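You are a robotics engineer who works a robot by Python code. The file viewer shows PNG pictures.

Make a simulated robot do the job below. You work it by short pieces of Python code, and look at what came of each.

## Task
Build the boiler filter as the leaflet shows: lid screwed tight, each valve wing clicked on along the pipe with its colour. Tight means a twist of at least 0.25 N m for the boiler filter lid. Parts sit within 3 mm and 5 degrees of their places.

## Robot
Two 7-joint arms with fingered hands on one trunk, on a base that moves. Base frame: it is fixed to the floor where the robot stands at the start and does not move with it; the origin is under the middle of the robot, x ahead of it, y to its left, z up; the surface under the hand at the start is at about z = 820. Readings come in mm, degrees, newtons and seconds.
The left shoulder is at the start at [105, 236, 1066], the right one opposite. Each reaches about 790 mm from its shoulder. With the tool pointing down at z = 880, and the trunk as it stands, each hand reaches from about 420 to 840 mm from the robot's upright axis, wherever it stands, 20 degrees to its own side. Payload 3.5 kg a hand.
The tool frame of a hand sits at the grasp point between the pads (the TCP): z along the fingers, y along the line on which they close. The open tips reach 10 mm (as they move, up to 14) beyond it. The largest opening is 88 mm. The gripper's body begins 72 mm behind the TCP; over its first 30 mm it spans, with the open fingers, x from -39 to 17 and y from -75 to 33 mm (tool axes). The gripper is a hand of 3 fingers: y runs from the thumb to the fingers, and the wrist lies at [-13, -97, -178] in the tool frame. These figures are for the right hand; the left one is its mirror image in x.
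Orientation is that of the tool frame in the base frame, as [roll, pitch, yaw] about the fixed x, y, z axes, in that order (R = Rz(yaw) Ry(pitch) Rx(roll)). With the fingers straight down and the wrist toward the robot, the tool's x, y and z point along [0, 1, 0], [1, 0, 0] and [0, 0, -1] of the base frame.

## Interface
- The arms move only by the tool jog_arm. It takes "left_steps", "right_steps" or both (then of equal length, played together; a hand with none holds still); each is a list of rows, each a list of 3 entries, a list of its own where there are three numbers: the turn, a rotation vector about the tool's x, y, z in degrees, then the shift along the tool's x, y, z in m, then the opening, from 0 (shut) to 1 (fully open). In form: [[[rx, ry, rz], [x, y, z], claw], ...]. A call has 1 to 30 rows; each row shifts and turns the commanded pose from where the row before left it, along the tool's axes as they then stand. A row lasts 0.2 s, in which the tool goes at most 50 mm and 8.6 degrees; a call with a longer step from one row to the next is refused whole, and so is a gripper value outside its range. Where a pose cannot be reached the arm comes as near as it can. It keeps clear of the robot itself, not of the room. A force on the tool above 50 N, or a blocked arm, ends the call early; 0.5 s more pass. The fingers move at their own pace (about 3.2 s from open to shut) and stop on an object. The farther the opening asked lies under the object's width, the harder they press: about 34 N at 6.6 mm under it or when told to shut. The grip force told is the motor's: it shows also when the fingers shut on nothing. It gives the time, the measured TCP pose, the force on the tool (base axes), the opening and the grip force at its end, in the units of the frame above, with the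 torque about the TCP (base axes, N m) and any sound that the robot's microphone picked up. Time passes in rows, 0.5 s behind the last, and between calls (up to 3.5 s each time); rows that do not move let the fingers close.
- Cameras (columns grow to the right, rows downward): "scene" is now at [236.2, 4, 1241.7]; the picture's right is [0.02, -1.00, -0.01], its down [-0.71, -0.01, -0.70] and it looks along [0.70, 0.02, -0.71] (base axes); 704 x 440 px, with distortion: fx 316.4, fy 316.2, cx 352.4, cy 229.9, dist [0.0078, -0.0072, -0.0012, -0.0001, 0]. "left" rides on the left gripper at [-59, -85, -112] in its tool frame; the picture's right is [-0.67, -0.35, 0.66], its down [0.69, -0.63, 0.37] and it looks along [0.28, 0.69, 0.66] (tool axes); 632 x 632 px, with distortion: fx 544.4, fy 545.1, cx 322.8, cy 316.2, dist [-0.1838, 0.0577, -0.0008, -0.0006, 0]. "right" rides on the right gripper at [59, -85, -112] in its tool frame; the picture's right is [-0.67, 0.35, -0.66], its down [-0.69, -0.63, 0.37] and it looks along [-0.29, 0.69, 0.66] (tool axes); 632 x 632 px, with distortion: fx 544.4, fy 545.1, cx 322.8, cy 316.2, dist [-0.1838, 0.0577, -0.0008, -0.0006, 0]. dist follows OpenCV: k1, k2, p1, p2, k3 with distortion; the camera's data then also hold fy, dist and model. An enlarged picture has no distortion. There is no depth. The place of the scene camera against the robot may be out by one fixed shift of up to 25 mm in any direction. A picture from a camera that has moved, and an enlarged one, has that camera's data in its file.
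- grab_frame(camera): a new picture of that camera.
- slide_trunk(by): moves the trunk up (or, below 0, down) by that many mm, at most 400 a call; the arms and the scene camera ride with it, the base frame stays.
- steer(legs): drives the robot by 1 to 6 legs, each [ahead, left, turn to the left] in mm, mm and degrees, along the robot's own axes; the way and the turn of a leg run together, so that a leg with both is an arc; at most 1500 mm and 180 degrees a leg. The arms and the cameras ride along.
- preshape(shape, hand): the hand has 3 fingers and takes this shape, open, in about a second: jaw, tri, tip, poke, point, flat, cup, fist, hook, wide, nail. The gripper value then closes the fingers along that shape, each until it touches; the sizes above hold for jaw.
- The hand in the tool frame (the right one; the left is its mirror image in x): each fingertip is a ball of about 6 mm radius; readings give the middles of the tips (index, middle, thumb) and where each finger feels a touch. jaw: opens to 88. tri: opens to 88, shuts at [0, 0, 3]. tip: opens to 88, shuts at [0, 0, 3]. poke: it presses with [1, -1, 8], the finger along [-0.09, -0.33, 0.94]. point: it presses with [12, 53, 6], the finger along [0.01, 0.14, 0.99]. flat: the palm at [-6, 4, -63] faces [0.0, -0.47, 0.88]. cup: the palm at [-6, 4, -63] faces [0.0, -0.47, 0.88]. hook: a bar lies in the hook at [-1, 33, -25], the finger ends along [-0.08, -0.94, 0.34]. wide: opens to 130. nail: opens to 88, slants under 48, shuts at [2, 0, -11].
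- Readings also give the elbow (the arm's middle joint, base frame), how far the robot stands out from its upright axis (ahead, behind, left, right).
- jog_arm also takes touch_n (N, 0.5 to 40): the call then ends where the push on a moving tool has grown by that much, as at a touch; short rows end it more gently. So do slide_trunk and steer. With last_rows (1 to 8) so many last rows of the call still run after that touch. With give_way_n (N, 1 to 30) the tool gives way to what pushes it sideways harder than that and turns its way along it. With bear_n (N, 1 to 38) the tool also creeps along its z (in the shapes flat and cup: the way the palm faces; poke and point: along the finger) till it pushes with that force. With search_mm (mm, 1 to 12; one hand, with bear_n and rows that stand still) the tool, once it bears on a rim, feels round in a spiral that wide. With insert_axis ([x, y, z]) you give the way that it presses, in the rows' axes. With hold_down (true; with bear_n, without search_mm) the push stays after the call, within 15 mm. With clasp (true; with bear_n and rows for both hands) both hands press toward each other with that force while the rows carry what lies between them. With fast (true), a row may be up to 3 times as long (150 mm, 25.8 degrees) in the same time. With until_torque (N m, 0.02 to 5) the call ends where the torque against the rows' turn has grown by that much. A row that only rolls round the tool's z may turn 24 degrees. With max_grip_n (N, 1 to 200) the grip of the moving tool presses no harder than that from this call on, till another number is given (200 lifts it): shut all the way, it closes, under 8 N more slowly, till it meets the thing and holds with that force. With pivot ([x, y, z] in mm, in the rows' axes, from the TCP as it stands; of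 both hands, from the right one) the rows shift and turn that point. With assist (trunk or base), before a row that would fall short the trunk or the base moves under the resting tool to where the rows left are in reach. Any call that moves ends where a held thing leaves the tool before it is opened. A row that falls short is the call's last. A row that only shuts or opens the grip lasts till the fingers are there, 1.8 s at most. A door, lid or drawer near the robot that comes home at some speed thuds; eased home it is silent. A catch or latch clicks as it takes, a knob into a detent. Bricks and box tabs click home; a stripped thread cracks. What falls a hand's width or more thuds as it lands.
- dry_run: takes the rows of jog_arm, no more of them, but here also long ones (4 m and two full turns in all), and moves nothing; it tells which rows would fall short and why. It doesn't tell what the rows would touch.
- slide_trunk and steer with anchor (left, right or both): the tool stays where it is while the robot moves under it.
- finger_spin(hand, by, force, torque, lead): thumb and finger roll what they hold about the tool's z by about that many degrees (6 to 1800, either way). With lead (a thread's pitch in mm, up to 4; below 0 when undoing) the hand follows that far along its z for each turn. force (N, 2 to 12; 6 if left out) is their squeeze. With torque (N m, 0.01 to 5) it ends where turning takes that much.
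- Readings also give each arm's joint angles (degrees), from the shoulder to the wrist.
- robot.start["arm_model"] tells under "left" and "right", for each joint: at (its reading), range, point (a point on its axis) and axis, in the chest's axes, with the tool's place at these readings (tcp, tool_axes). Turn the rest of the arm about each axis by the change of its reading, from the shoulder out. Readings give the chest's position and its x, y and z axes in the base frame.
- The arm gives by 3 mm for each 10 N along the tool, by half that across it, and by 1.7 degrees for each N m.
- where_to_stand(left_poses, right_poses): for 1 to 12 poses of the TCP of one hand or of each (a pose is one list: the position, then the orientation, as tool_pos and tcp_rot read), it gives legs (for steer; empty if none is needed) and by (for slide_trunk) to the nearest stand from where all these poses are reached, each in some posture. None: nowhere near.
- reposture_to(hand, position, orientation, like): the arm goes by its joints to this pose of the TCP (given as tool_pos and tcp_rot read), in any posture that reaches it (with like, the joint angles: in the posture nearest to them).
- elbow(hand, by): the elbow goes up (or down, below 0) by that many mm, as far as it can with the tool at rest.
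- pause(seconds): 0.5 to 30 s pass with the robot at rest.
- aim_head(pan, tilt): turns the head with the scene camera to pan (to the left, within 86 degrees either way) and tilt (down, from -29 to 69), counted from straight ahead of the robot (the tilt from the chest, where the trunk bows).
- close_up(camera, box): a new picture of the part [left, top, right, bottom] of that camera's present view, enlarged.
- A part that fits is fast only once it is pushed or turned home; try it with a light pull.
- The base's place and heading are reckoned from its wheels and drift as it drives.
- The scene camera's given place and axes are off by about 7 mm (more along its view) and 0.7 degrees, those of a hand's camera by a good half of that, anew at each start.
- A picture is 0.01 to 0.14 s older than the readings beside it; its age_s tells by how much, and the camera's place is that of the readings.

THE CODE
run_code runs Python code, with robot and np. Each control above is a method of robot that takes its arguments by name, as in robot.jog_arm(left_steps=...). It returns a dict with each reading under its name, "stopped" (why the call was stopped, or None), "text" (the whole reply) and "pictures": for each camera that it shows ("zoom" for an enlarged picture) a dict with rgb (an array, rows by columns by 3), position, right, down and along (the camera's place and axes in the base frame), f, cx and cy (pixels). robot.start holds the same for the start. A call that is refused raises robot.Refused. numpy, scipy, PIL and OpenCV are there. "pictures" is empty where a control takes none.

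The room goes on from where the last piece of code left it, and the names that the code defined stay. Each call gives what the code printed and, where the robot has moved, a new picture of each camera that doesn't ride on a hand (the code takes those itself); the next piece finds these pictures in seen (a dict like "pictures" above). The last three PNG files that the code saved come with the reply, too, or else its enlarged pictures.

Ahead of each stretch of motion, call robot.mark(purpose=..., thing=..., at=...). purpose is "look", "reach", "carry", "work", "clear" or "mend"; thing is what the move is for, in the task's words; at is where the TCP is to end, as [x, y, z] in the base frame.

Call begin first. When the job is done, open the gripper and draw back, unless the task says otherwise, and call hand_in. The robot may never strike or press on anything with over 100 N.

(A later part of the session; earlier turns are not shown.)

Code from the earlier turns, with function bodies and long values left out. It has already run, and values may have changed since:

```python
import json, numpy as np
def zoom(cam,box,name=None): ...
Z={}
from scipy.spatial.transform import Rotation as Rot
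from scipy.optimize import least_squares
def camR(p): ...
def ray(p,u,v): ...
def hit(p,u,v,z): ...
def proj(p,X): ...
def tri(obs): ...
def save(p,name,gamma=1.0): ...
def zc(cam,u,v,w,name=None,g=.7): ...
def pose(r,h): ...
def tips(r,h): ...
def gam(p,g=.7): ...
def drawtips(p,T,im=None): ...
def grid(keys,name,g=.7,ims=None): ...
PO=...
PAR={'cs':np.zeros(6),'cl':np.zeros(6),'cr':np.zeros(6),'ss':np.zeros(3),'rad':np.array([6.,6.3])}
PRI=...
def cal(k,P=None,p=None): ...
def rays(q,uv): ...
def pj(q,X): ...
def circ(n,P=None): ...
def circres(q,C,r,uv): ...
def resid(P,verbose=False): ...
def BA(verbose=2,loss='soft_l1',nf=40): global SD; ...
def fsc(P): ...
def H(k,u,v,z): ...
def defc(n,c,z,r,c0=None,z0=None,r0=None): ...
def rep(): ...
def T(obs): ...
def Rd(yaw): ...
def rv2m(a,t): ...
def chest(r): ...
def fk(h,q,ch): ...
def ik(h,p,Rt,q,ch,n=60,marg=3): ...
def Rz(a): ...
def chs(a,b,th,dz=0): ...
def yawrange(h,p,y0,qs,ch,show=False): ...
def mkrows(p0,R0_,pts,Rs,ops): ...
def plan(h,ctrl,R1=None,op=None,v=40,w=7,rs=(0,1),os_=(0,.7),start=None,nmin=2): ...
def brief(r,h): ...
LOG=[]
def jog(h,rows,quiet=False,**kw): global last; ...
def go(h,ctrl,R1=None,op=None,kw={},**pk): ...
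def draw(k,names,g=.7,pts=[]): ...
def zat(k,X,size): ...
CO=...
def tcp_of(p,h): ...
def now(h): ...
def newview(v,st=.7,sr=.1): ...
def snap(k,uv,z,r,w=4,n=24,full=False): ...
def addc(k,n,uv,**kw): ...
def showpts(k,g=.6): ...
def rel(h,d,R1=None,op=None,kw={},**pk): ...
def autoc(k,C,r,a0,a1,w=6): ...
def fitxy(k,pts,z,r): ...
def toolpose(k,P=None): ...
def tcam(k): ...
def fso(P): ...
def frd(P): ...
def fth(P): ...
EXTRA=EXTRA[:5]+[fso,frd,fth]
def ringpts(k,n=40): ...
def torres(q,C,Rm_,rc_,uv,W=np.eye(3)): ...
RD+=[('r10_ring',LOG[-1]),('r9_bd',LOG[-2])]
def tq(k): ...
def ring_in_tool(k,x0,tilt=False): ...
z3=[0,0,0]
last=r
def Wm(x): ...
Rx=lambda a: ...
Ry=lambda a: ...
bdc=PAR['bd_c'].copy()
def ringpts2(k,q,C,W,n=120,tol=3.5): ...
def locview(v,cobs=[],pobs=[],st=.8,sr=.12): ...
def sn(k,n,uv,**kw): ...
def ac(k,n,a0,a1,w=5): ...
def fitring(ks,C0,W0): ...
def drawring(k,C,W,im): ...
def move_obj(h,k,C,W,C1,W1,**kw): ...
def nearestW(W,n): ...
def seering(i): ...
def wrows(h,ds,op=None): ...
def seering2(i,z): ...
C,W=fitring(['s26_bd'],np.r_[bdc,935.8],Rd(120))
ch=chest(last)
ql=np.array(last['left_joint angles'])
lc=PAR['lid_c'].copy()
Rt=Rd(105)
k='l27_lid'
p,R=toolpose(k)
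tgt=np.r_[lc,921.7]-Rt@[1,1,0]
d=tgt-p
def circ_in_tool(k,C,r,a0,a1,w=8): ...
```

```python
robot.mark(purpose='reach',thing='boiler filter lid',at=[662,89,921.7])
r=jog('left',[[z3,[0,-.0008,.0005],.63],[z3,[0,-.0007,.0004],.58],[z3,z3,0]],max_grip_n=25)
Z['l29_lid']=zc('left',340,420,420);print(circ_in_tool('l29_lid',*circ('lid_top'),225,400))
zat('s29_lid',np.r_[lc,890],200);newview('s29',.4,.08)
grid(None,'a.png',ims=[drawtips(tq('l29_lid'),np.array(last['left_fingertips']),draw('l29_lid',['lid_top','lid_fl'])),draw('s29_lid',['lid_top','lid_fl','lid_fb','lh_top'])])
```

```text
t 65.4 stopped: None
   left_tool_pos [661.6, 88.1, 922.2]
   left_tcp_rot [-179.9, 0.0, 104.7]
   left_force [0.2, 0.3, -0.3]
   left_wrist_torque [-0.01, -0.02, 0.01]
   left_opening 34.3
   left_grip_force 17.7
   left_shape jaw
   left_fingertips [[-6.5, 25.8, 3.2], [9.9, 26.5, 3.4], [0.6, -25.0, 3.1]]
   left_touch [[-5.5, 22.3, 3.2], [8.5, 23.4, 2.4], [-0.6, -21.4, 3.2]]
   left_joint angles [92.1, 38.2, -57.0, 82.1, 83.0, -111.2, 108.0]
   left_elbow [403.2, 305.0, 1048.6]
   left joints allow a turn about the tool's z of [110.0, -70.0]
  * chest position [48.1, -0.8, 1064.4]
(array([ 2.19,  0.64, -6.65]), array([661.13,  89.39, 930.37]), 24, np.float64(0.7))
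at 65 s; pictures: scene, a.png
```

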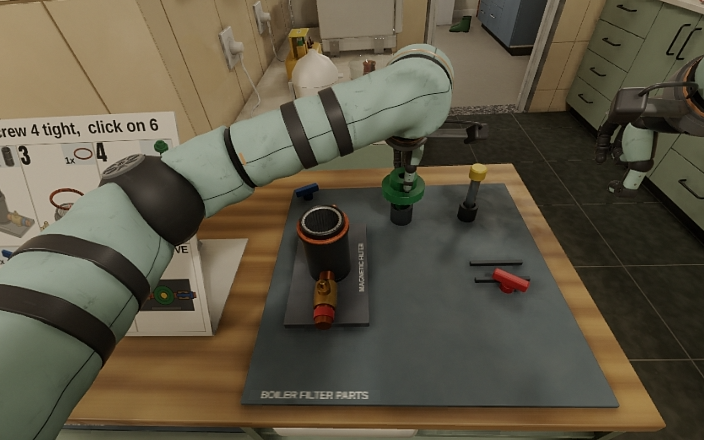

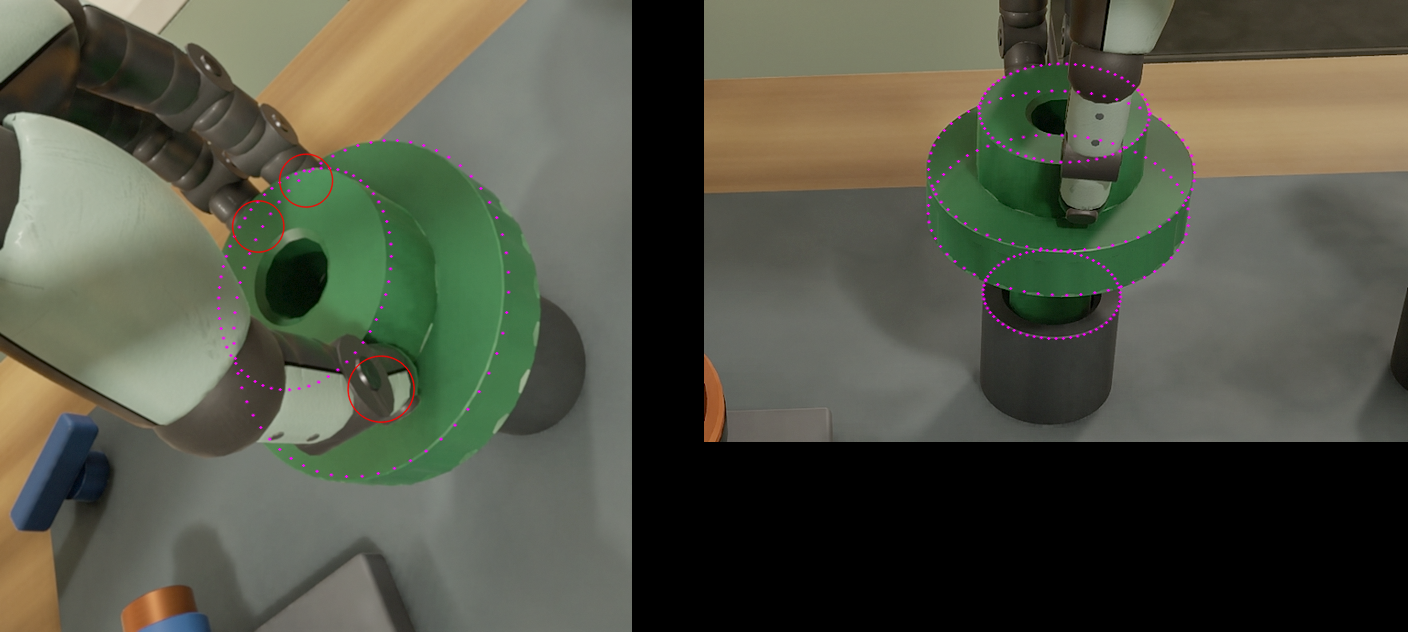

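```python
Rt=Rd(160);p=pose(last,'left')[0]
LT=np.array([1.5,1.0,0])
tgt=np.r_[bdc,1050]-Rt@LT
robot.mark(purpose='carry',thing='boiler filter lid',at=tgt.tolist())
r=go('left',[p+[0,0,25],p+[0,0,85],[600,130,1060],tgt],Rt,v=22,rs=(.2,1))
Z['l30_lid']=zc('left',400,420,460);zat('s30_lid',np.r_[bdc,990],230);newview('s30',.4,.08);newview('l30')
p,R=pose(last,'left')
lidm=lambda p,R:[(p+R@(LT+[0,0,z]),r_) for z,r_ in((-5.3,22.7),(13.1,36.4),(28.7,36.4),(94,12))]
grid(None,'a.png',ims=[draw(k,['bd_in']+lidm(p,R)) for k in('l30_lid','s30_lid')])
```

```text
t 68.7 stopped: None
   left_tool_pos [514.6, 180.1, 1049.6]
   left_tcp_rot [179.8, -0.2, 160.0]
   left_force [-0.1, 0.6, -0.6]
   left_wrist_torque [0.03, -0.01, 0.04]
   left_opening 33.0
   left_grip_force 25.0
   left_shape jaw
   left_fingertips [[-4.5, 24.2, 3.0], [10.7, 25.6, 4.8], [-1.2, -25.2, 2.3]]
   left_touch [[-4.1, 21.9, 3.0], [8.9, 22.0, 3.7], [0.1, -21.7, 2.3]]
   left_joint angles [148.3, 54.3, -115.5, 102.3, 145.9, -120.7, 172.8]
   left_elbow [303.3, 321.6, 1293.6]
   left joints allow a turn about the tool's z of [170.0, -20.0]
  * chest position [48.3, -0.0, 1065.0]
   rows 14 err [-2.4  -0.93 -0.4 ]
at 69 s; pictures: scene, a.png
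```

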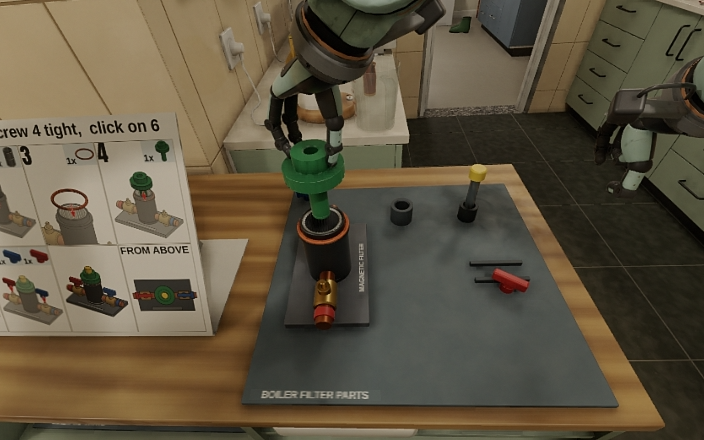

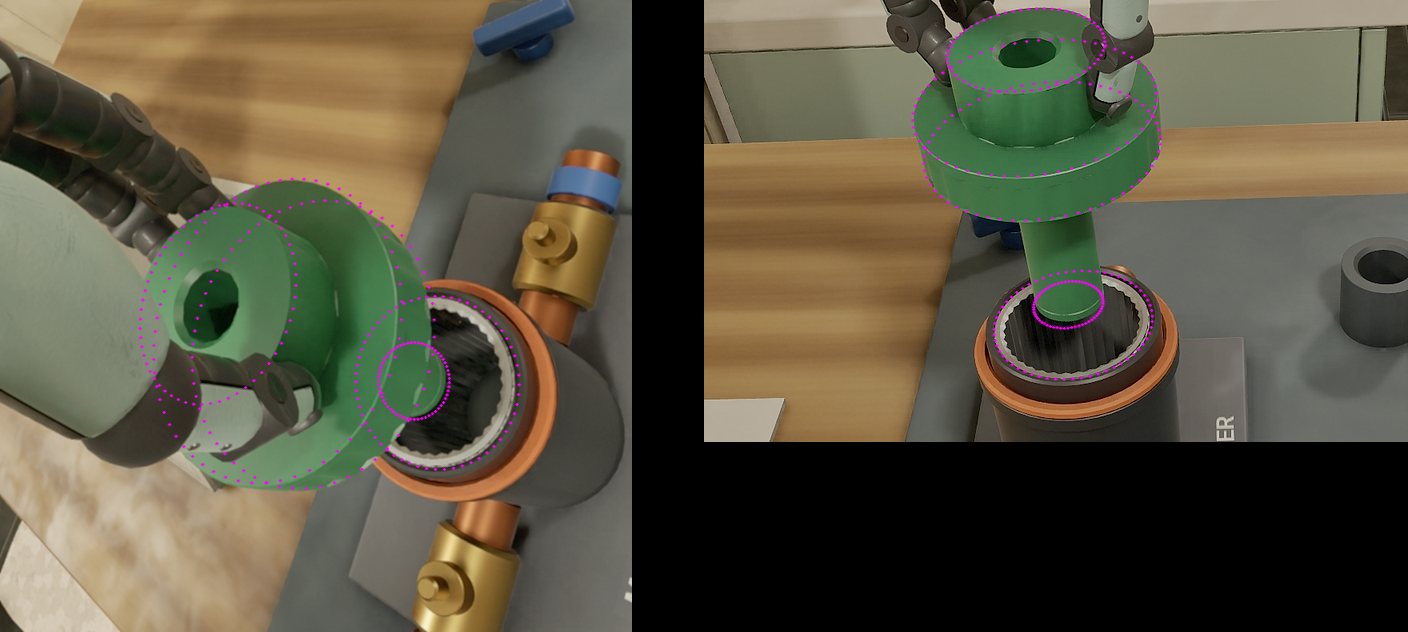

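```python
zat('l30_bs',[583,199,897],60);zat('l30_rs',[447.5,166,897],60);zat('l30_blue',[688,284,850],80);zat('l30_bd',np.r_[bdc,940],110)
zat('s30_top',np.r_[bdc,1040],140);zat('s30_bd',np.r_[bdc,955],130)
grid(['l30_bs','l30_rs','l30_blue','l30_bd'],'b.png')
robot.mark(purpose='carry',thing='boiler filter lid',at=[517,181,981])
r=rel('left',[.3,0,-68],v=18)
Z['l31_lid']=zc('left',380,400,420);zat('s31_lid',np.r_[bdc,960],160);newview('s31',.4,.08);newview('l31')
p,R=pose(last,'left')
grid(None,'a.png',ims=[draw(k,['bd_fl']+lidm(p,R)[:3]) for k in('l31_lid','s31_lid')])
```

```text
t 70.3 stopped: None
   left_tool_pos [516.0, 179.0, 980.5]
   left_tcp_rot [179.8, -0.3, 160.0]
   left_force [0.8, -0.3, -0.6]
   left_wrist_torque [-0.03, -0.01, 0.04]
   left_opening 32.6
   left_grip_force 25.4
   left_shape jaw
   left_fingertips [[-6.3, 24.1, 2.3], [9.5, 26.0, 4.4], [-0.4, -25.1, 1.7]]
   left_touch [[-3.5, 22.1, 2.6], [8.9, 21.8, 3.9], [-0.5, -22.1, 2.0]]
   left_joint angles [144.2, 51.2, -120.7, 106.9, 136.1, -107.9, 172.9]
   left_elbow [323.1, 311.6, 1280.0]
   left joints allow a turn about the tool's z of [180.0, -20.0]
  * chest position [48.1, -0.0, 1065.5]
   rows 6 err [ 1.1 -1.1 -1.1]
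at 70 s; pictures: scene, b.png, a.png
```

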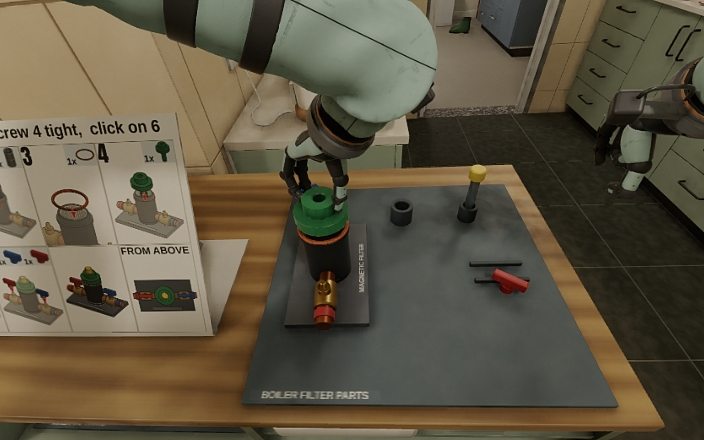

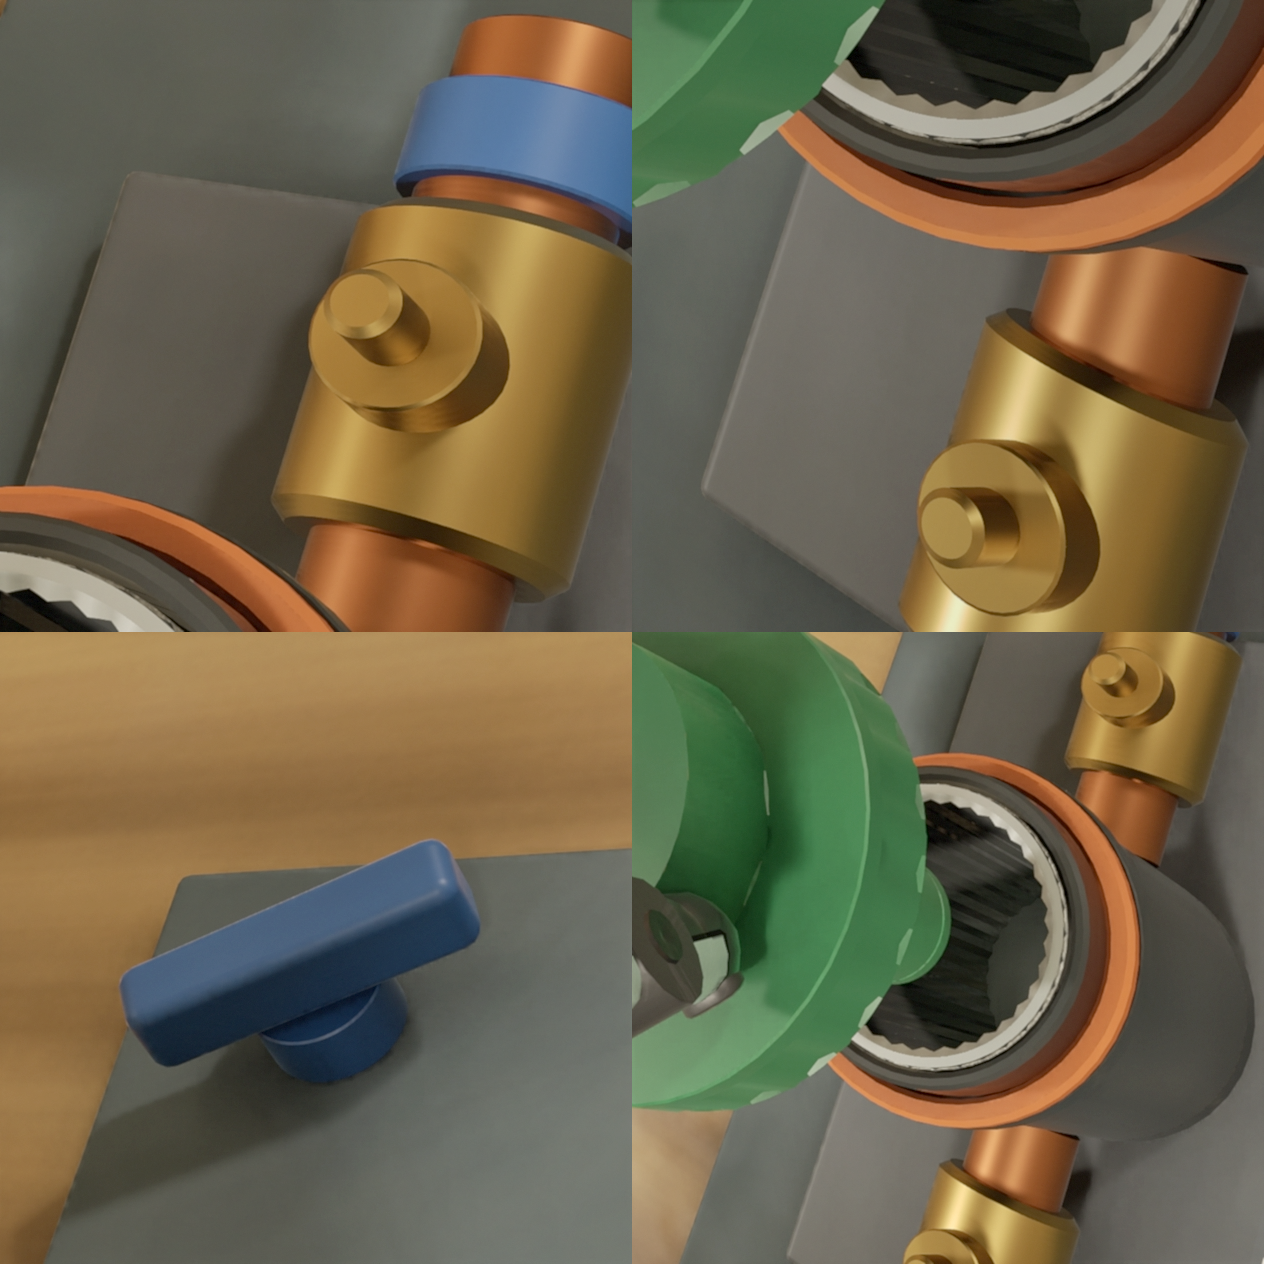

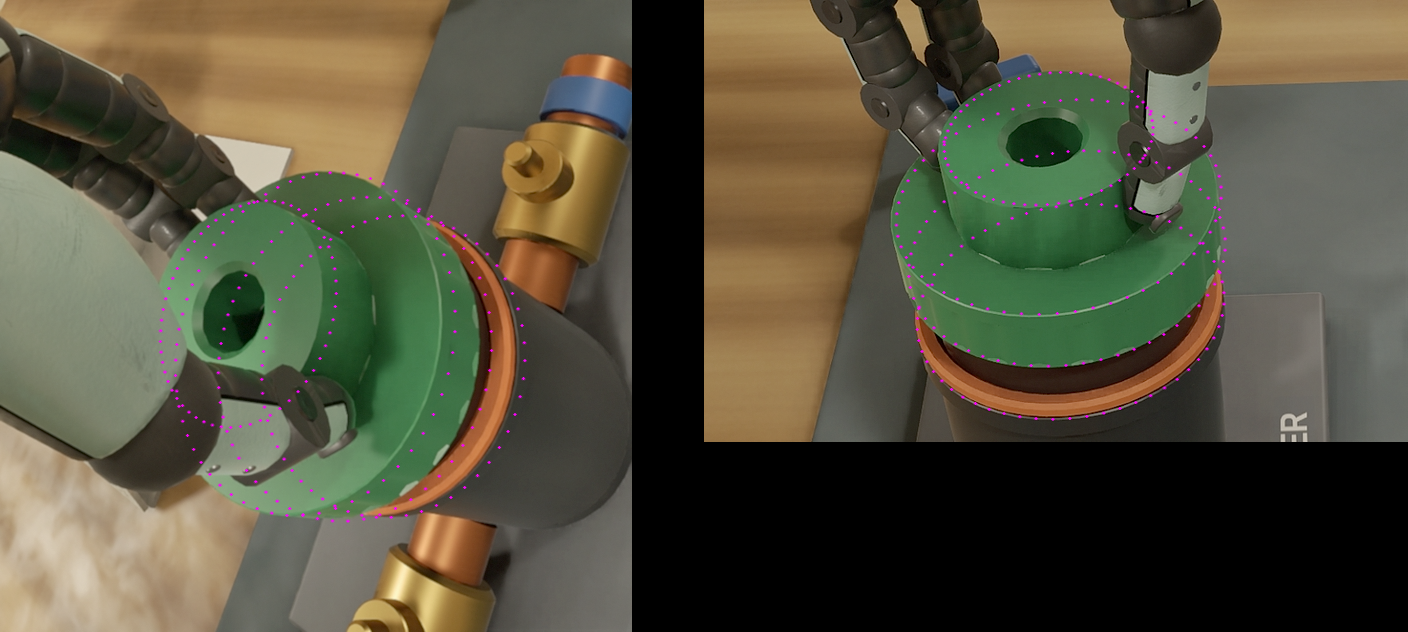

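```python
defc('bs_top','bs_c','stem_z','stem_r',[583,199],898,3.1);defc('rs_top','rs_c','stem_z','stem_r',[447.5,166])
defc('bs_boss','bs_c','boss_z','boss_r',None,888,9.5);defc('rs_boss','rs_c','boss_z','boss_r')
addc('l30_bs','bs_top',[(361,271),(329,298),(359,327),(390,298)],full=True,w=3)
addc('l30_rs','rs_top',[(314,498),(289,529),(318,561),(340,528)],full=True,w=3)
addc('l0_valve','bs_top',[(486,237),(452,263),(478,283),(510,258)],full=True,w=3)
addc('l30_bs','bs_boss',[(312,355),(340,395),(395,409),(455,385),(481,330),(455,278),(400,259)],w=3)
addc('l30_rs','rs_boss',[(310,460),(350,440),(405,467),(433,540),(415,597),(372,613),(320,590)],w=3)
addc('l0_valve','bs_boss',[(427,315),(445,357),(495,372),(560,350),(592,290),(570,252)],w=3)
addc('s1_valve','rs_boss',[(301,120),(315,152),(350,162),(378,152),(385,130)],w=3)
addc('s2_valve','rs_boss',[(295,132),(310,160),(337,167),(368,153),(379,130)],w=3)
addc('s0_valve','rs_boss',[(267,170),(282,196),(310,201),(340,186),(351,160)],w=3)
PO['rs']=[('s0_valve',296,136),('s1_valve',347,99),('s2_valve',329,98)]
EXTRA.append(lambda P:(P['p_rs']-np.r_[P['rs_c'],P['stem_z']])/.1)
EXTRA.append(lambda P:((P['rs_c']+P['bs_c'])/2-P['bd_c'])/.2)
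PO['plFL'].append(('l30_bs',130,173));PO['matFL'].append(('l30_blue',182,245))
PO['plNL']=[('l30_rs',71,489),('s2_valve',81,373),('s1_valve',47,247)]
EXTRA.append(lambda P:(P['p_plNL'][2]-P['p_plFL'][2])/.2)
RD.append(('l30_bs',LOG[-2]))
CO[:]=[c for c in CO if c[1]!='bd_nk'];PRI['bd_rn']=(np.array([30.6]),1.)
# keep only views with observations in the big fit
keep={v:PAR.pop(v) for v in list(PAR) if v.startswith('v_') and v[2:] not in('s0','s1','s2','s3','s6','r0','l0','r3','r6','r9','r10','l30')}
keepP={v:PRI.pop(v) for v in keep}
BA(3,nf=3)
PAR.update(keep);PRI.update(keepP)
for n in['bd_in','bd_fl','bs_top','rs_top','bs_boss','rod_top']: print(n,circ(n))
print(PAR['v_l30'],np.degrees(np.arctan2(*(PAR['bs_c']-PAR['rs_c'])[::-1])),np.linalg.norm(PAR['bs_c']-PAR['rs_c']))
CT={'right':tcam('r10_ring'),'left':tcam('l0_tips')}
bdc=PAR['bd_c'].copy()
zat('l31_bs',[583,199,897],60)
k='l31_lid'
for w in(12,3): locview('l31',[ac('l31_bs','bs_boss',130,400,w)],[(k,'plFL',456,127),(k,'leafb',292,148),(k,'plNL',290,591)])
locview('s31',[ac('s31_lid','bd_fl',135,280,3)],[('s31_lid','plFR',617,293)],.4,.08)
def tcres(q,C,W,r,uv):
    n=W[:,2]
    def g(uv):
        d=rays(q,uv);X=q['position']+d*(((C-q['position'])@n)/(d@n))[:,None];return np.linalg.norm(X-C,axis=1)-r
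    g0=g(uv);return g0/np.hypot(g(uv+[1,0])-g0,g(uv+[0,1])-g0)
LID=[(PAR['lid_zt'][0]-PAR['lid_zb'][0],PAR['lid_rk'][0]),(PAR['lid_zf'][0]-PAR['lid_zb'][0],PAR['lid_rf'][0]),(0,PAR['lid_rf'][0])];print(LID)
def fitlid(C0,arcs,ws=(7,3)):
    x=np.r_[C0,0,0]
    for w in ws:
        ob=[(k,i,autoc(k,x[:3]+Wm(x)[:,2]*LID[i][0],LID[i][1],a0,a1,w)) for k,i,a0,a1 in arcs]
        s=least_squares(lambda x:np.concatenate([tcres(cal(k),x[:3]+Wm(x)[:,2]*LID[i][0],Wm(x),LID[i][1],uv) for k,i,uv in ob]),x,loss='soft_l1');x=s.x
    print('lid bottom',x[:3],'tilt',x[3:],'off',x[:2]-bdc,'rms',s.fun.std().round(2));return x
p,R=pose(last,'left')
xl=fitlid(p+R@[1.5,2,28.7],[('l31_lid',0,285,450),('l31_lid',1,230,385),('l31_lid',2,215,355),('s31_lid',0,0,270),('s31_lid',1,100,290),('s31_lid',2,135,280)])
grid(None,'a.png',ims=[draw(k,['bd_fl','bs_boss']+[(xl[:3]+Wm(xl)[:,2]*h,r_) for h,r_ in LID]) for k in('l31_lid','s31_lid')])
p,R=toolpose('l31_lid');print(p,R.T@(xl[:3]-p))
```

```text
it 1 cost 239.5334880530456 1555
cs [-3.42  2.72 -2.55  0.08  0.38 -0.25] [1.12 4.16 2.44 0.07 0.08 0.06]
ss [-6.45 13.09 -4.27] [1.82 1.28 4.54]
cl [-2.05  2.89 -1.42  0.06 -0.18  0.04] [0.45 0.35 0.51 0.09 0.1  0.08]
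cr [-6.08  0.44  5.09 -0.   -0.35 -0.2 ] [0.34 0.36 0.51 0.08 0.07 0.07]
rad [5.93 6.95] [0.2  0.25]
bd_in (array([515.52, 182.48, 944.94]), np.float64(27.900684287013693))
bd_fl (array([515.52, 182.48, 933.75]), np.float64(36.43210737585132))
bs_top (array([583.33, 199.4 , 898.  ]), np.float64(3.023620725706533))
rs_top (array([447.62, 165.52, 898.  ]), np.float64(3.023620725706533))
bs_boss (array([583.33, 199.4 , 886.31]), np.float64(8.937199116171714))
rod_top (array([690.84, -27.13, 936.17]), np.float64(11.03821335497352))
[-0.24 -0.07 -0.46  0.    0.06 -0.14] 14.019171797371806 139.87746145140224
view l31 [ 0.29 -0.48 -0.24 -0.1   0.01  0.05] rms 3.21 [('bs_boss', 22, np.float64(0.48))]
view l31 [ 0.29 -0.49 -0.24 -0.1   0.01  0.05] rms 3.21 [('bs_boss', 22, np.float64(0.48))]
view s31 [-0.11 -0.16 -0.03 -0.04  0.02 -0.01] rms 0.48 [('bd_fl', 15, np.float64(-0.3))]
[(np.float64(33.93139006979982), np.float64(22.70121353935539)), (np.float64(15.530077186655149), np.float64(36.40208366161445)), (0, np.float64(36.40208366161445))]
lid bottom [514.13 181.49 952.55] tilt [ 0.63 -1.16] off [-1.39 -0.99] rms 0.87
[516.13 179.57 980.98] [ 2.36  1.04 28.45]
at 70 s; pictures: a.png
```

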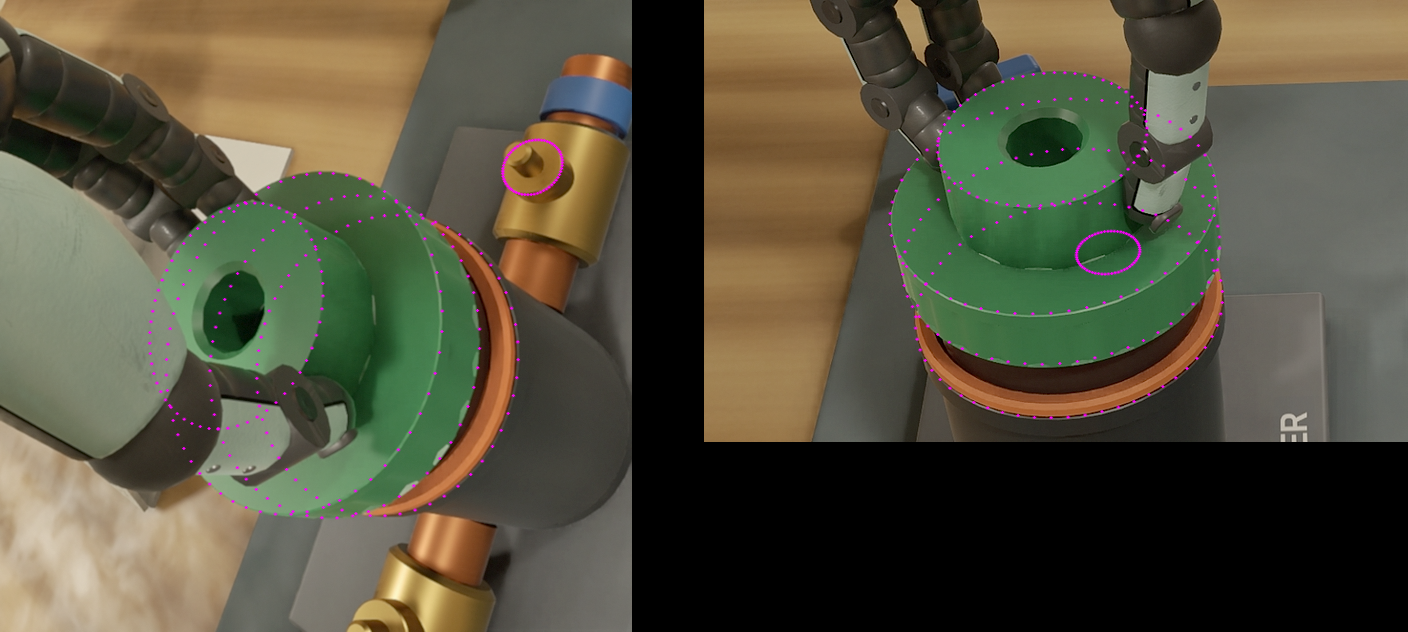

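```python
p,R=toolpose('l31_lid');D=Wm(xl).T
C1=np.r_[bdc,948];p1=C1+D@(p-xl[:3]);R1=D@R
pts=[p+(p1-p)*.5,p1]+[p1-[0,0,1.5*i] for i in range(1,9)]
Rh=R@Rot.from_rotvec(Rot.from_matrix(R.T@R1).as_rotvec()/2).as_matrix()
rows=mkrows(p,R,pts,[Rh]+[R1]*9,[0]*10)
robot.mark(purpose='carry',thing='boiler filter lid',at=(p1-[0,0,7]).tolist())
r=jog('left',rows,touch_n=5)
lt=R.T@(xl[:3]-p)
def seelid(i,arcs=None):
    ks='s%d_lid'%i;k='l%d_lid'%i
    zat(ks,np.r_[bdc,950],160);Z[k]=zc('left',380,400,420);newview('l%d'%i)
    newview('s%d'%i);locview('s%d'%i,[ac(ks,'bd_fl',135,280,3)],[],.4,.08)
    p,R=pose(last,'left');C=p+R@lt
    x=np.r_[C]
    for w in(6,3):
        ob=[(j,autoc(ks,x+[0,0,LID[j][0]],LID[j][1],a0,a1,w)) for j,a0,a1 in((1,120,290),(2,135,280))]
        s=least_squares(lambda x:np.r_[np.concatenate([circres(cal(ks),x+[0,0,LID[j][0]],LID[j][1],uv) for j,uv in ob]),(x[:2]-bdc)@[.9,.43]*30],x,loss='soft_l1');x=s.x
    print('lid by arm',C,'by scene',x,s.fun.std().round(2))
    grid(None,'a.png',ims=[draw(kk,['bd_fl','bs_boss','rs_boss']+[(x+[0,0,h],r_) for h,r_ in LID],pts=[PAR['p_plFR']]) for kk in(k,ks)])
seelid(32)
```

```text
t 72.6 stopped: stopped in row 9 (left hand): the force on the tool changed by as much as was asked; the commanded pose now lies on the row's line, as far along as the tool got
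   left_tool_pos [519.2, 181.4, 971.6]
   left_tcp_rot [-179.3, -0.8, 160.0]
   left_force [0.6, -0.3, -0.2]
   left_wrist_torque [0.02, -0.02, 0.03]
   left_opening 32.8
   left_grip_force 24.7
   left_shape jaw
   left_fingertips [[-6.3, 24.1, 2.3], [8.3, 26.2, 2.9], [0.1, -24.7, 2.8]]
   left_touch [[-3.7, 21.4, 3.5], [8.6, 22.0, 4.2], [-0.1, -22.7, 2.7]]
   left_joint angles [142.7, 51.5, -120.6, 106.4, 135.3, -106.8, 171.9]
   left_elbow [325.4, 312.8, 1272.8]
   left joints allow a turn about the tool's z of [180.0, -20.0]
  * chest position [48.3, -0.1, 1065.5]
  * stopped in row 9 (left hand) the force on the tool changed by as much as was asked; the commanded pose now lies on the row's line, as far along as the tool got
view s32 [-0.13 -0.13 -0.08 -0.04  0.06 -0.01] rms 0.48 [('bd_fl', 13, np.float64(-0.08))]
lid by arm [516.85 182.99 943.17] by scene [515.57 182.38 943.06] 0.46
at 73 s; pictures: scene, a.png
```

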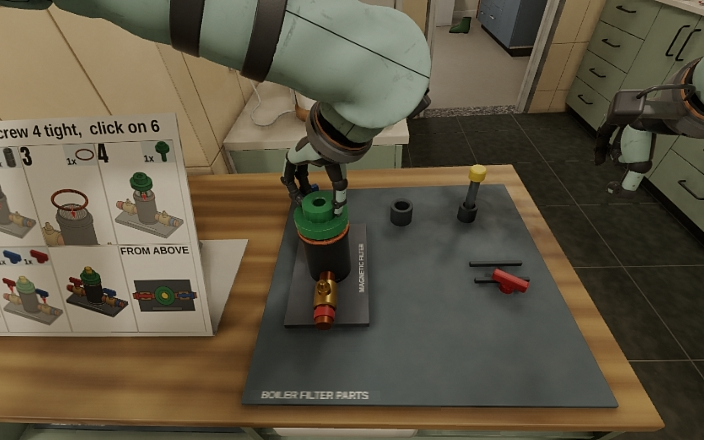

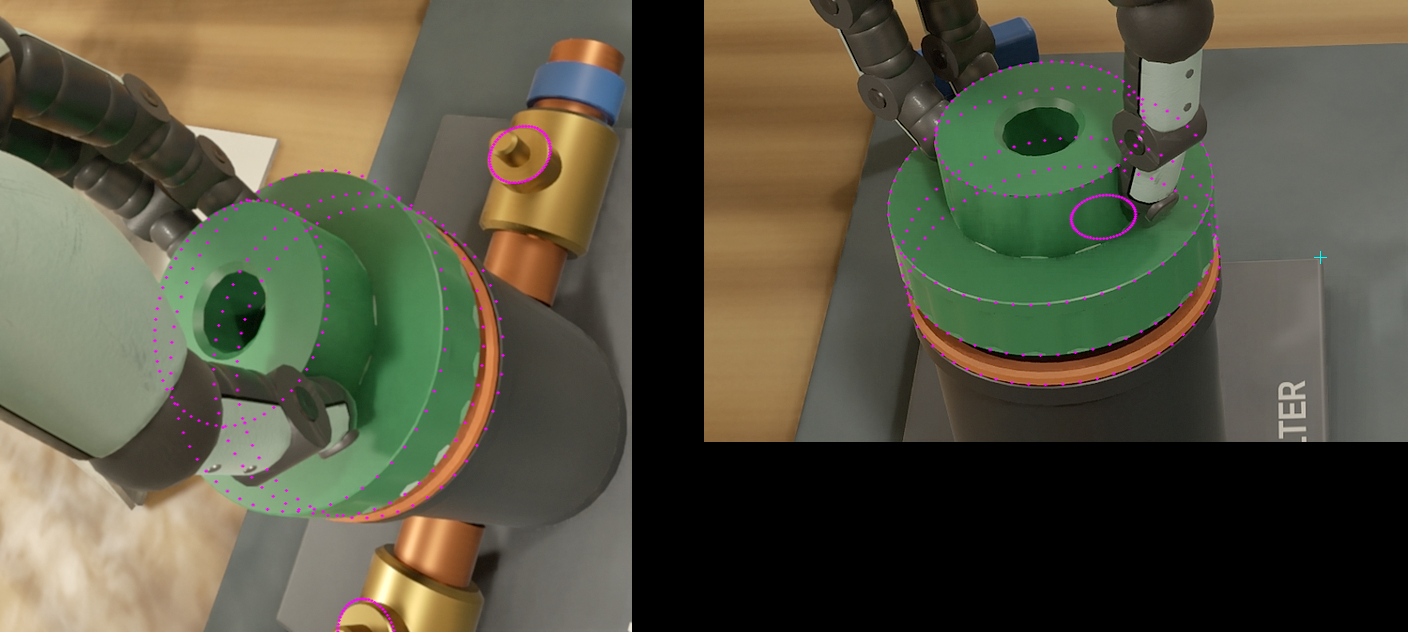

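```python
def turnrows(h,deg,step=8.,op=0,dz=0,axis_t=None):
    p,R=pose(last,h);c=p+R@(lt if axis_t is None else axis_t)
    n=int(np.ceil(abs(deg)/step))+1;sp=np.ones(n);sp[0]=sp[-1]=.5;f=np.cumsum(sp)/sp.sum()
    return mkrows(p,R,[c+Rz(deg*a)@(p-c)+[0,0,dz*a] for a in f],[Rz(deg*a)@R for a in f],[op]*n)
def leafdist(r,h='left'):
    x,R,Ps,As=fk(h,r[h+'_joint angles'],chest(r))
    A=np.array([376,318,826.]);B=np.array([518.5,348,1086.]);e=np.array([-.225,.974,0])
    G=np.array([A+(B-A)*a+e*b for a in np.linspace(0,1,30) for b in np.arange(0,400,10)])
    d=lambda P,Q:min(np.linalg.norm(G-(P+(Q-P)*t),axis=1).min() for t in np.linspace(0,1,20))
    return [round(d(*s)) for s in((Ps[1],Ps[3]),(Ps[3],Ps[4]),(Ps[4],Ps[5]),(Ps[5],x))]
rows=turnrows('left',-125)
print(robot.dry_run(left_steps=rows)['text'])
robot.mark(purpose='work',thing='boiler filter lid',at=[514,182,970])
r=jog('left',rows,bear_n=8,until_torque=.45)
print(leafdist(r));seelid(33)
```

```text
every row is in reach
left fingertips at the last pose, as now bent (base frame): [[522.0, 159.0, 967.0], [535.0, 165.0, 967.0], [499.0, 202.0, 968.0]]
t 76.4 stopped: None
   left_tool_pos [513.0, 181.5, 969.5]
   left_tcp_rot [-179.6, -0.9, 35.2]
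   left_force [2.8, -3.1, 6.4]
   left_wrist_torque [0.01, -0.03, 0.06]
   left_opening 33.3
   left_grip_force 25.4
   left_shape jaw
   left_fingertips [[-5.6, 24.6, 3.2], [9.1, 26.1, 3.3], [0.1, -24.7, 2.8]]
   left_touch [[-4.5, 22.2, 3.3], [9.0, 23.2, 3.0], [0.2, -20.4, 3.2]]
   left_joint angles [109.4, 85.2, -85.1, 115.2, 122.7, -56.6, 11.8]
   left_elbow [262.7, 475.9, 1165.1]
   left joints allow a turn about the tool's z of [60.0, -150.0]
  * chest position [47.5, -1.5, 1066.8]
[232, 177, 120, 116]
view s33 [-0.12 -0.13 -0.11 -0.04  0.06 -0.01] rms 0.14 [('bd_fl', 21, np.float64(-0.09))]
lid by arm [515.78 182.43 941.08] by scene [515.54 182.45 942.27] 0.52
at 76 s; pictures: scene, a.png
```

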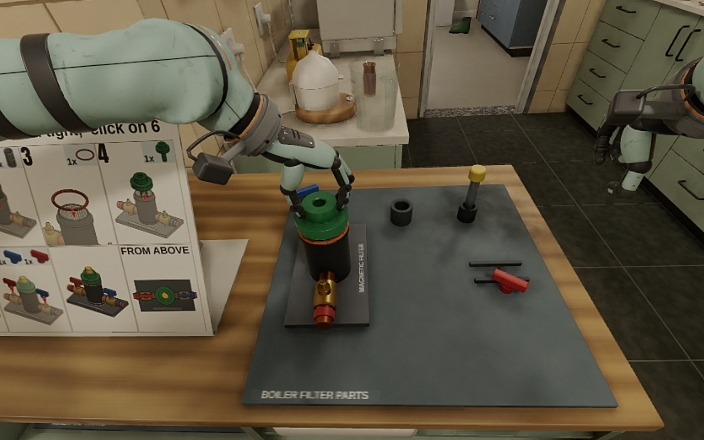

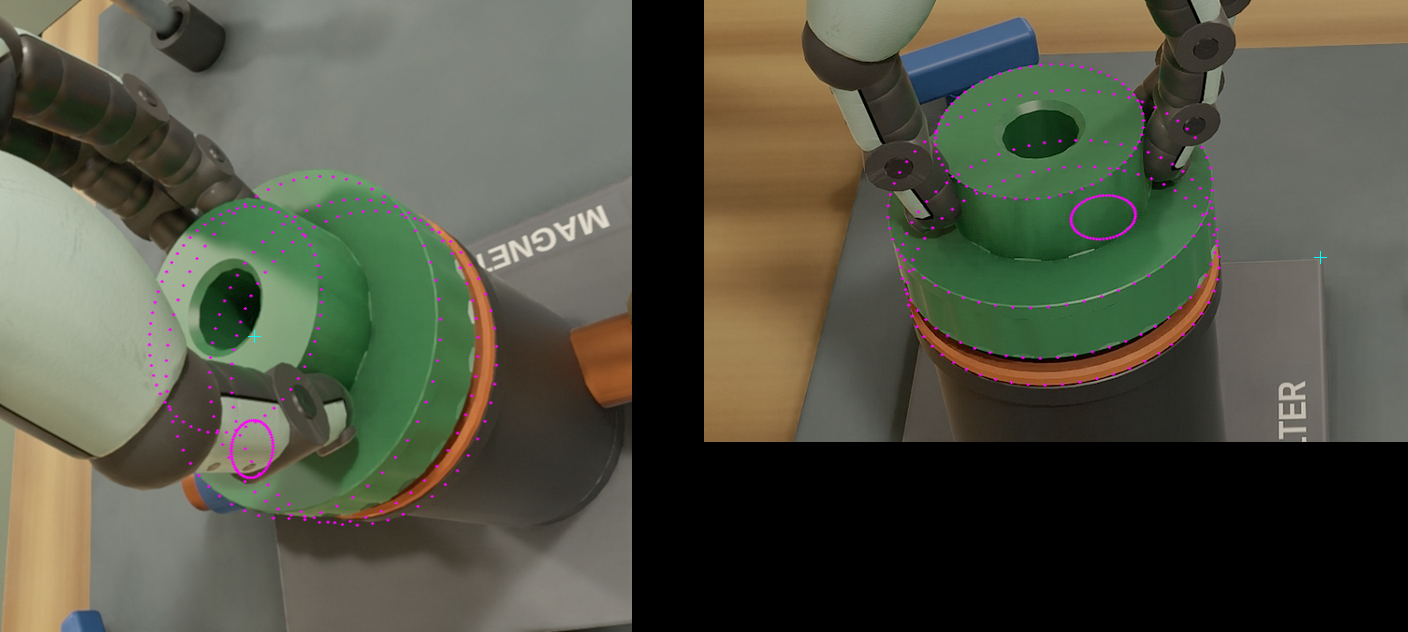

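```python
rows=turnrows('left',-27);print(robot.dry_run(left_steps=rows)['text'][:60])
robot.mark(purpose='work',thing='boiler filter lid',at=[513.3,183,969.5])
r=jog('left',rows,bear_n=8,until_torque=.45);print(leafdist(r))
def yaw_of(h): return last[h+'_tcp_rot'][2]
def windback(y1,z):
    p,R=pose(last,'left');y0=yaw_of('left');n=int(np.ceil((y1-y0)/8.2))+1;sp=np.ones(n);sp[0]=sp[-1]=.5;f=np.cumsum(sp)/sp.sum()
    at=np.array([1.7,1.,0]);c0=p+R@at;c1=np.r_[bdc,z];e=Rot.from_matrix(Rd(y0).T@R).as_rotvec()
    Rs=[Rd(y0+(y1-y0)*a)@Rot.from_rotvec(e*(1-a)).as_matrix() for a in f]
    return [[z3,z3,.64]]+mkrows(p,R,[c0+(c1-c0)*a-Ri@at for a,Ri in zip(f,Rs)],Rs,[.64]*n)
if r['stopped'] is None:
    rows=windback(162,970.5);print(len(rows),robot.dry_run(left_steps=rows)['text'][:200])
    robot.mark(purpose='work',thing='boiler filter lid',at=[516.8,181,970.5])
    r=jog('left',rows);seelid(34)
    print(circ_in_tool('l34_lid',np.r_[bdc,976],22.7,285,450))
```

```text
every row is in reach
left fingertips at the last pose, as n
t 77.8 stopped: None
   left_tool_pos [511.6, 183.2, 970.4]
   left_tcp_rot [-179.8, -0.7, 8.5]
   left_force [2.1, -1.2, 8.3]
   left_wrist_torque [0.01, 0.01, 0.07]
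   left_opening 33.3
   left_grip_force 24.7
   left_shape jaw
   left_fingertips [[-5.4, 25.0, 3.0], [9.1, 26.1, 3.3], [0.1, -24.7, 2.8]]
   left_touch [[-2.9, 22.1, 2.5], [8.7, 22.4, 3.4], [0.4, -21.8, 2.5]]
   left_joint angles [102.3, 80.5, -77.5, 104.2, 146.1, -70.0, -22.7]
   left_elbow [285.7, 464.7, 1146.8]
   left joints allow a turn about the tool's z of [30.0, -170.0]
  * chest position [47.1, -0.4, 1065.4]
[206, 147, 89, 94]
21 every row is in reach
left fingertips at the last pose, as now bent (base frame): [[530.0, 203.0, 964.0], [517.0, 208.0, 964.0], [509.0, 157.0, 964.0]]
t 84.0 stopped: None
   left_tool_pos [517.5, 181.5, 969.1]
   left_tcp_rot [179.5, 0.0, 161.8]
   left_force [0.1, 0.4, 1.5]
   left_wrist_torque [0.07, -0.02, -0.07]
   left_opening 57.4
   left_grip_force 0.1
   left_shape jaw
   left_fingertips [[-4.9, 35.2, 3.6], [9.0, 35.5, 4.3], [0.0, -34.9, 2.4]]
   left_touch [None, [7.7, 34.4, 10.2], None]
   left_joint angles [144.6, 49.6, -123.5, 106.6, 135.6, -105.0, 173.5]
   left_elbow [325.0, 302.4, 1278.2]
   left joints allow a turn about the tool's z of [190.0, -20.0]
  * chest position [48.4, -1.7, 1064.5]
view s34 [-0.04 -0.18 -0.01 -0.04  0.02 -0.03] rms 0.87 [('bd_fl', 11, np.float64(-0.33))]
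lid by arm [515.66 183.46 940.66] by scene [515.58 182.35 943.17] 0.4
(array([ 2.32,  1.01, -8.54]), array([515.25, 182.05, 977.86]), 23, np.float64(0.53))
at 84 s; pictures: scene, a.png
```

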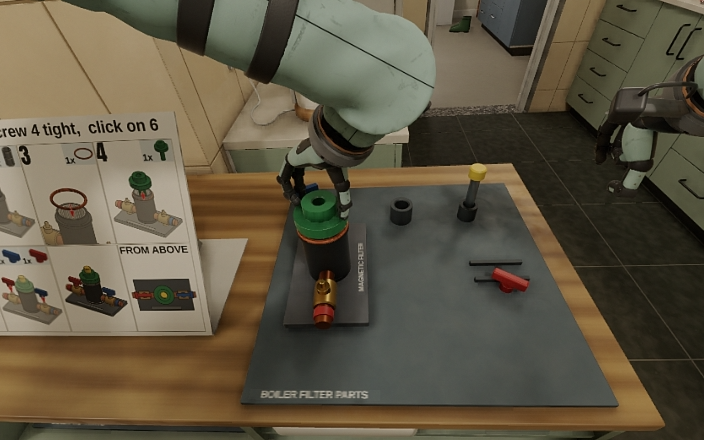

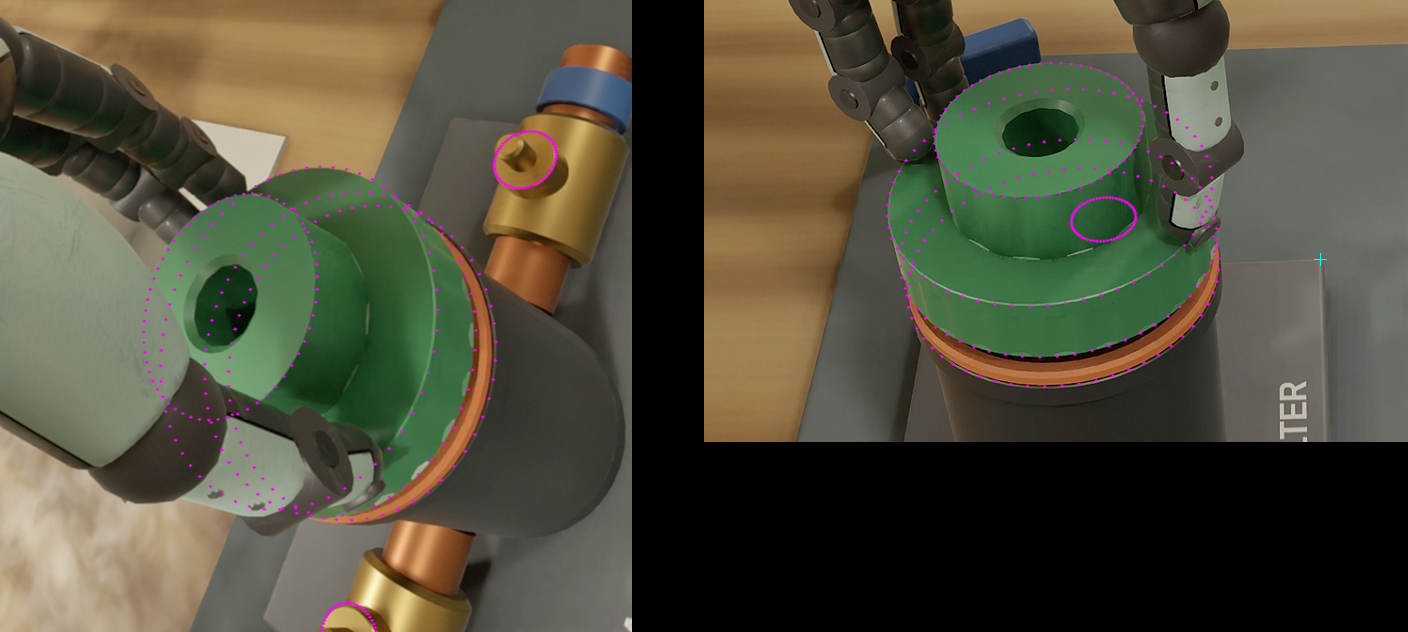

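```python
robot.mark(purpose='mend',thing='boiler filter lid',at=[512,183,970.5])
r=jog('left',[[z3,[.0002,0,-.0022],.56],[z3,z3,0],[z3,z3,0]],max_grip_n=25)
lt=np.array([2.1,1.0,28.3])
rows=turnrows('left',-153,step=8.4);print(robot.dry_run(left_steps=rows)['text'][:60])
r=jog('left',rows,bear_n=6,until_torque=.45);print(leafdist(r));seelid(35)
```

```text
t 85.1 stopped: None
   left_tool_pos [517.2, 180.5, 968.8]
   left_tcp_rot [179.6, -0.1, 161.7]
   left_force [-1.4, -1.2, -0.6]
   left_mean force [-1.49, -1.23, 0.07]
   left_wrist_torque [-0.01, 0.04, 0.01]
   left_opening 34.5
   left_grip_force 24.9
   left_shape jaw
   left_fingertips [[-5.6, 26.1, 2.2], [9.5, 25.7, 3.3], [0.0, -24.7, 3.5]]
   left_touch [[-4.9, 23.3, 4.0], [8.9, 23.0, 3.5], [0.2, -21.1, 2.9]]
   left_joint angles [144.6, 49.7, -123.3, 106.8, 135.7, -104.9, 173.4]
   left_elbow [324.1, 303.6, 1279.8]
   left joints allow a turn about the tool's z of [190.0, -20.0]
  * chest position [48.6, -0.5, 1063.8]
every row is in reach
left fingertips at the last pose, as n
t 89.5 stopped: None
   left_tool_pos [512.3, 185.4, 967.2]
   left_tcp_rot [179.5, 0.0, 9.0]
   left_force [3.2, -2.5, 4.9]
   left_wrist_torque [0.01, 0.03, 0.05]
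   left_opening 34.7
   left_grip_force 24.8
   left_shape jaw
   left_fingertips [[-5.6, 26.1, 2.2], [9.1, 27.0, 2.7], [0.1, -24.0, 2.3]]
   left_touch [[-4.3, 23.9, 2.8], [8.2, 24.2, 2.9], [0.8, -20.7, 3.0]]
   left_joint angles [104.3, 81.1, -80.8, 103.7, 148.2, -68.5, -24.9]
   left_elbow [286.3, 465.2, 1152.1]
   left joints allow a turn about the tool's z of [30.0, -180.0]
  * chest position [48.9, -0.2, 1063.8]
[207, 146, 82, 87]
view s35 [-0.13 -0.1  -0.12 -0.03  0.06 -0.01] rms 0.11 [('bd_fl', 20, np.float64(-0.07))]
lid by arm [514.57 184.5  938.91] by scene [514.63 184.33 939.52] 1.85
at 89 s; pictures: scene, a.png
```

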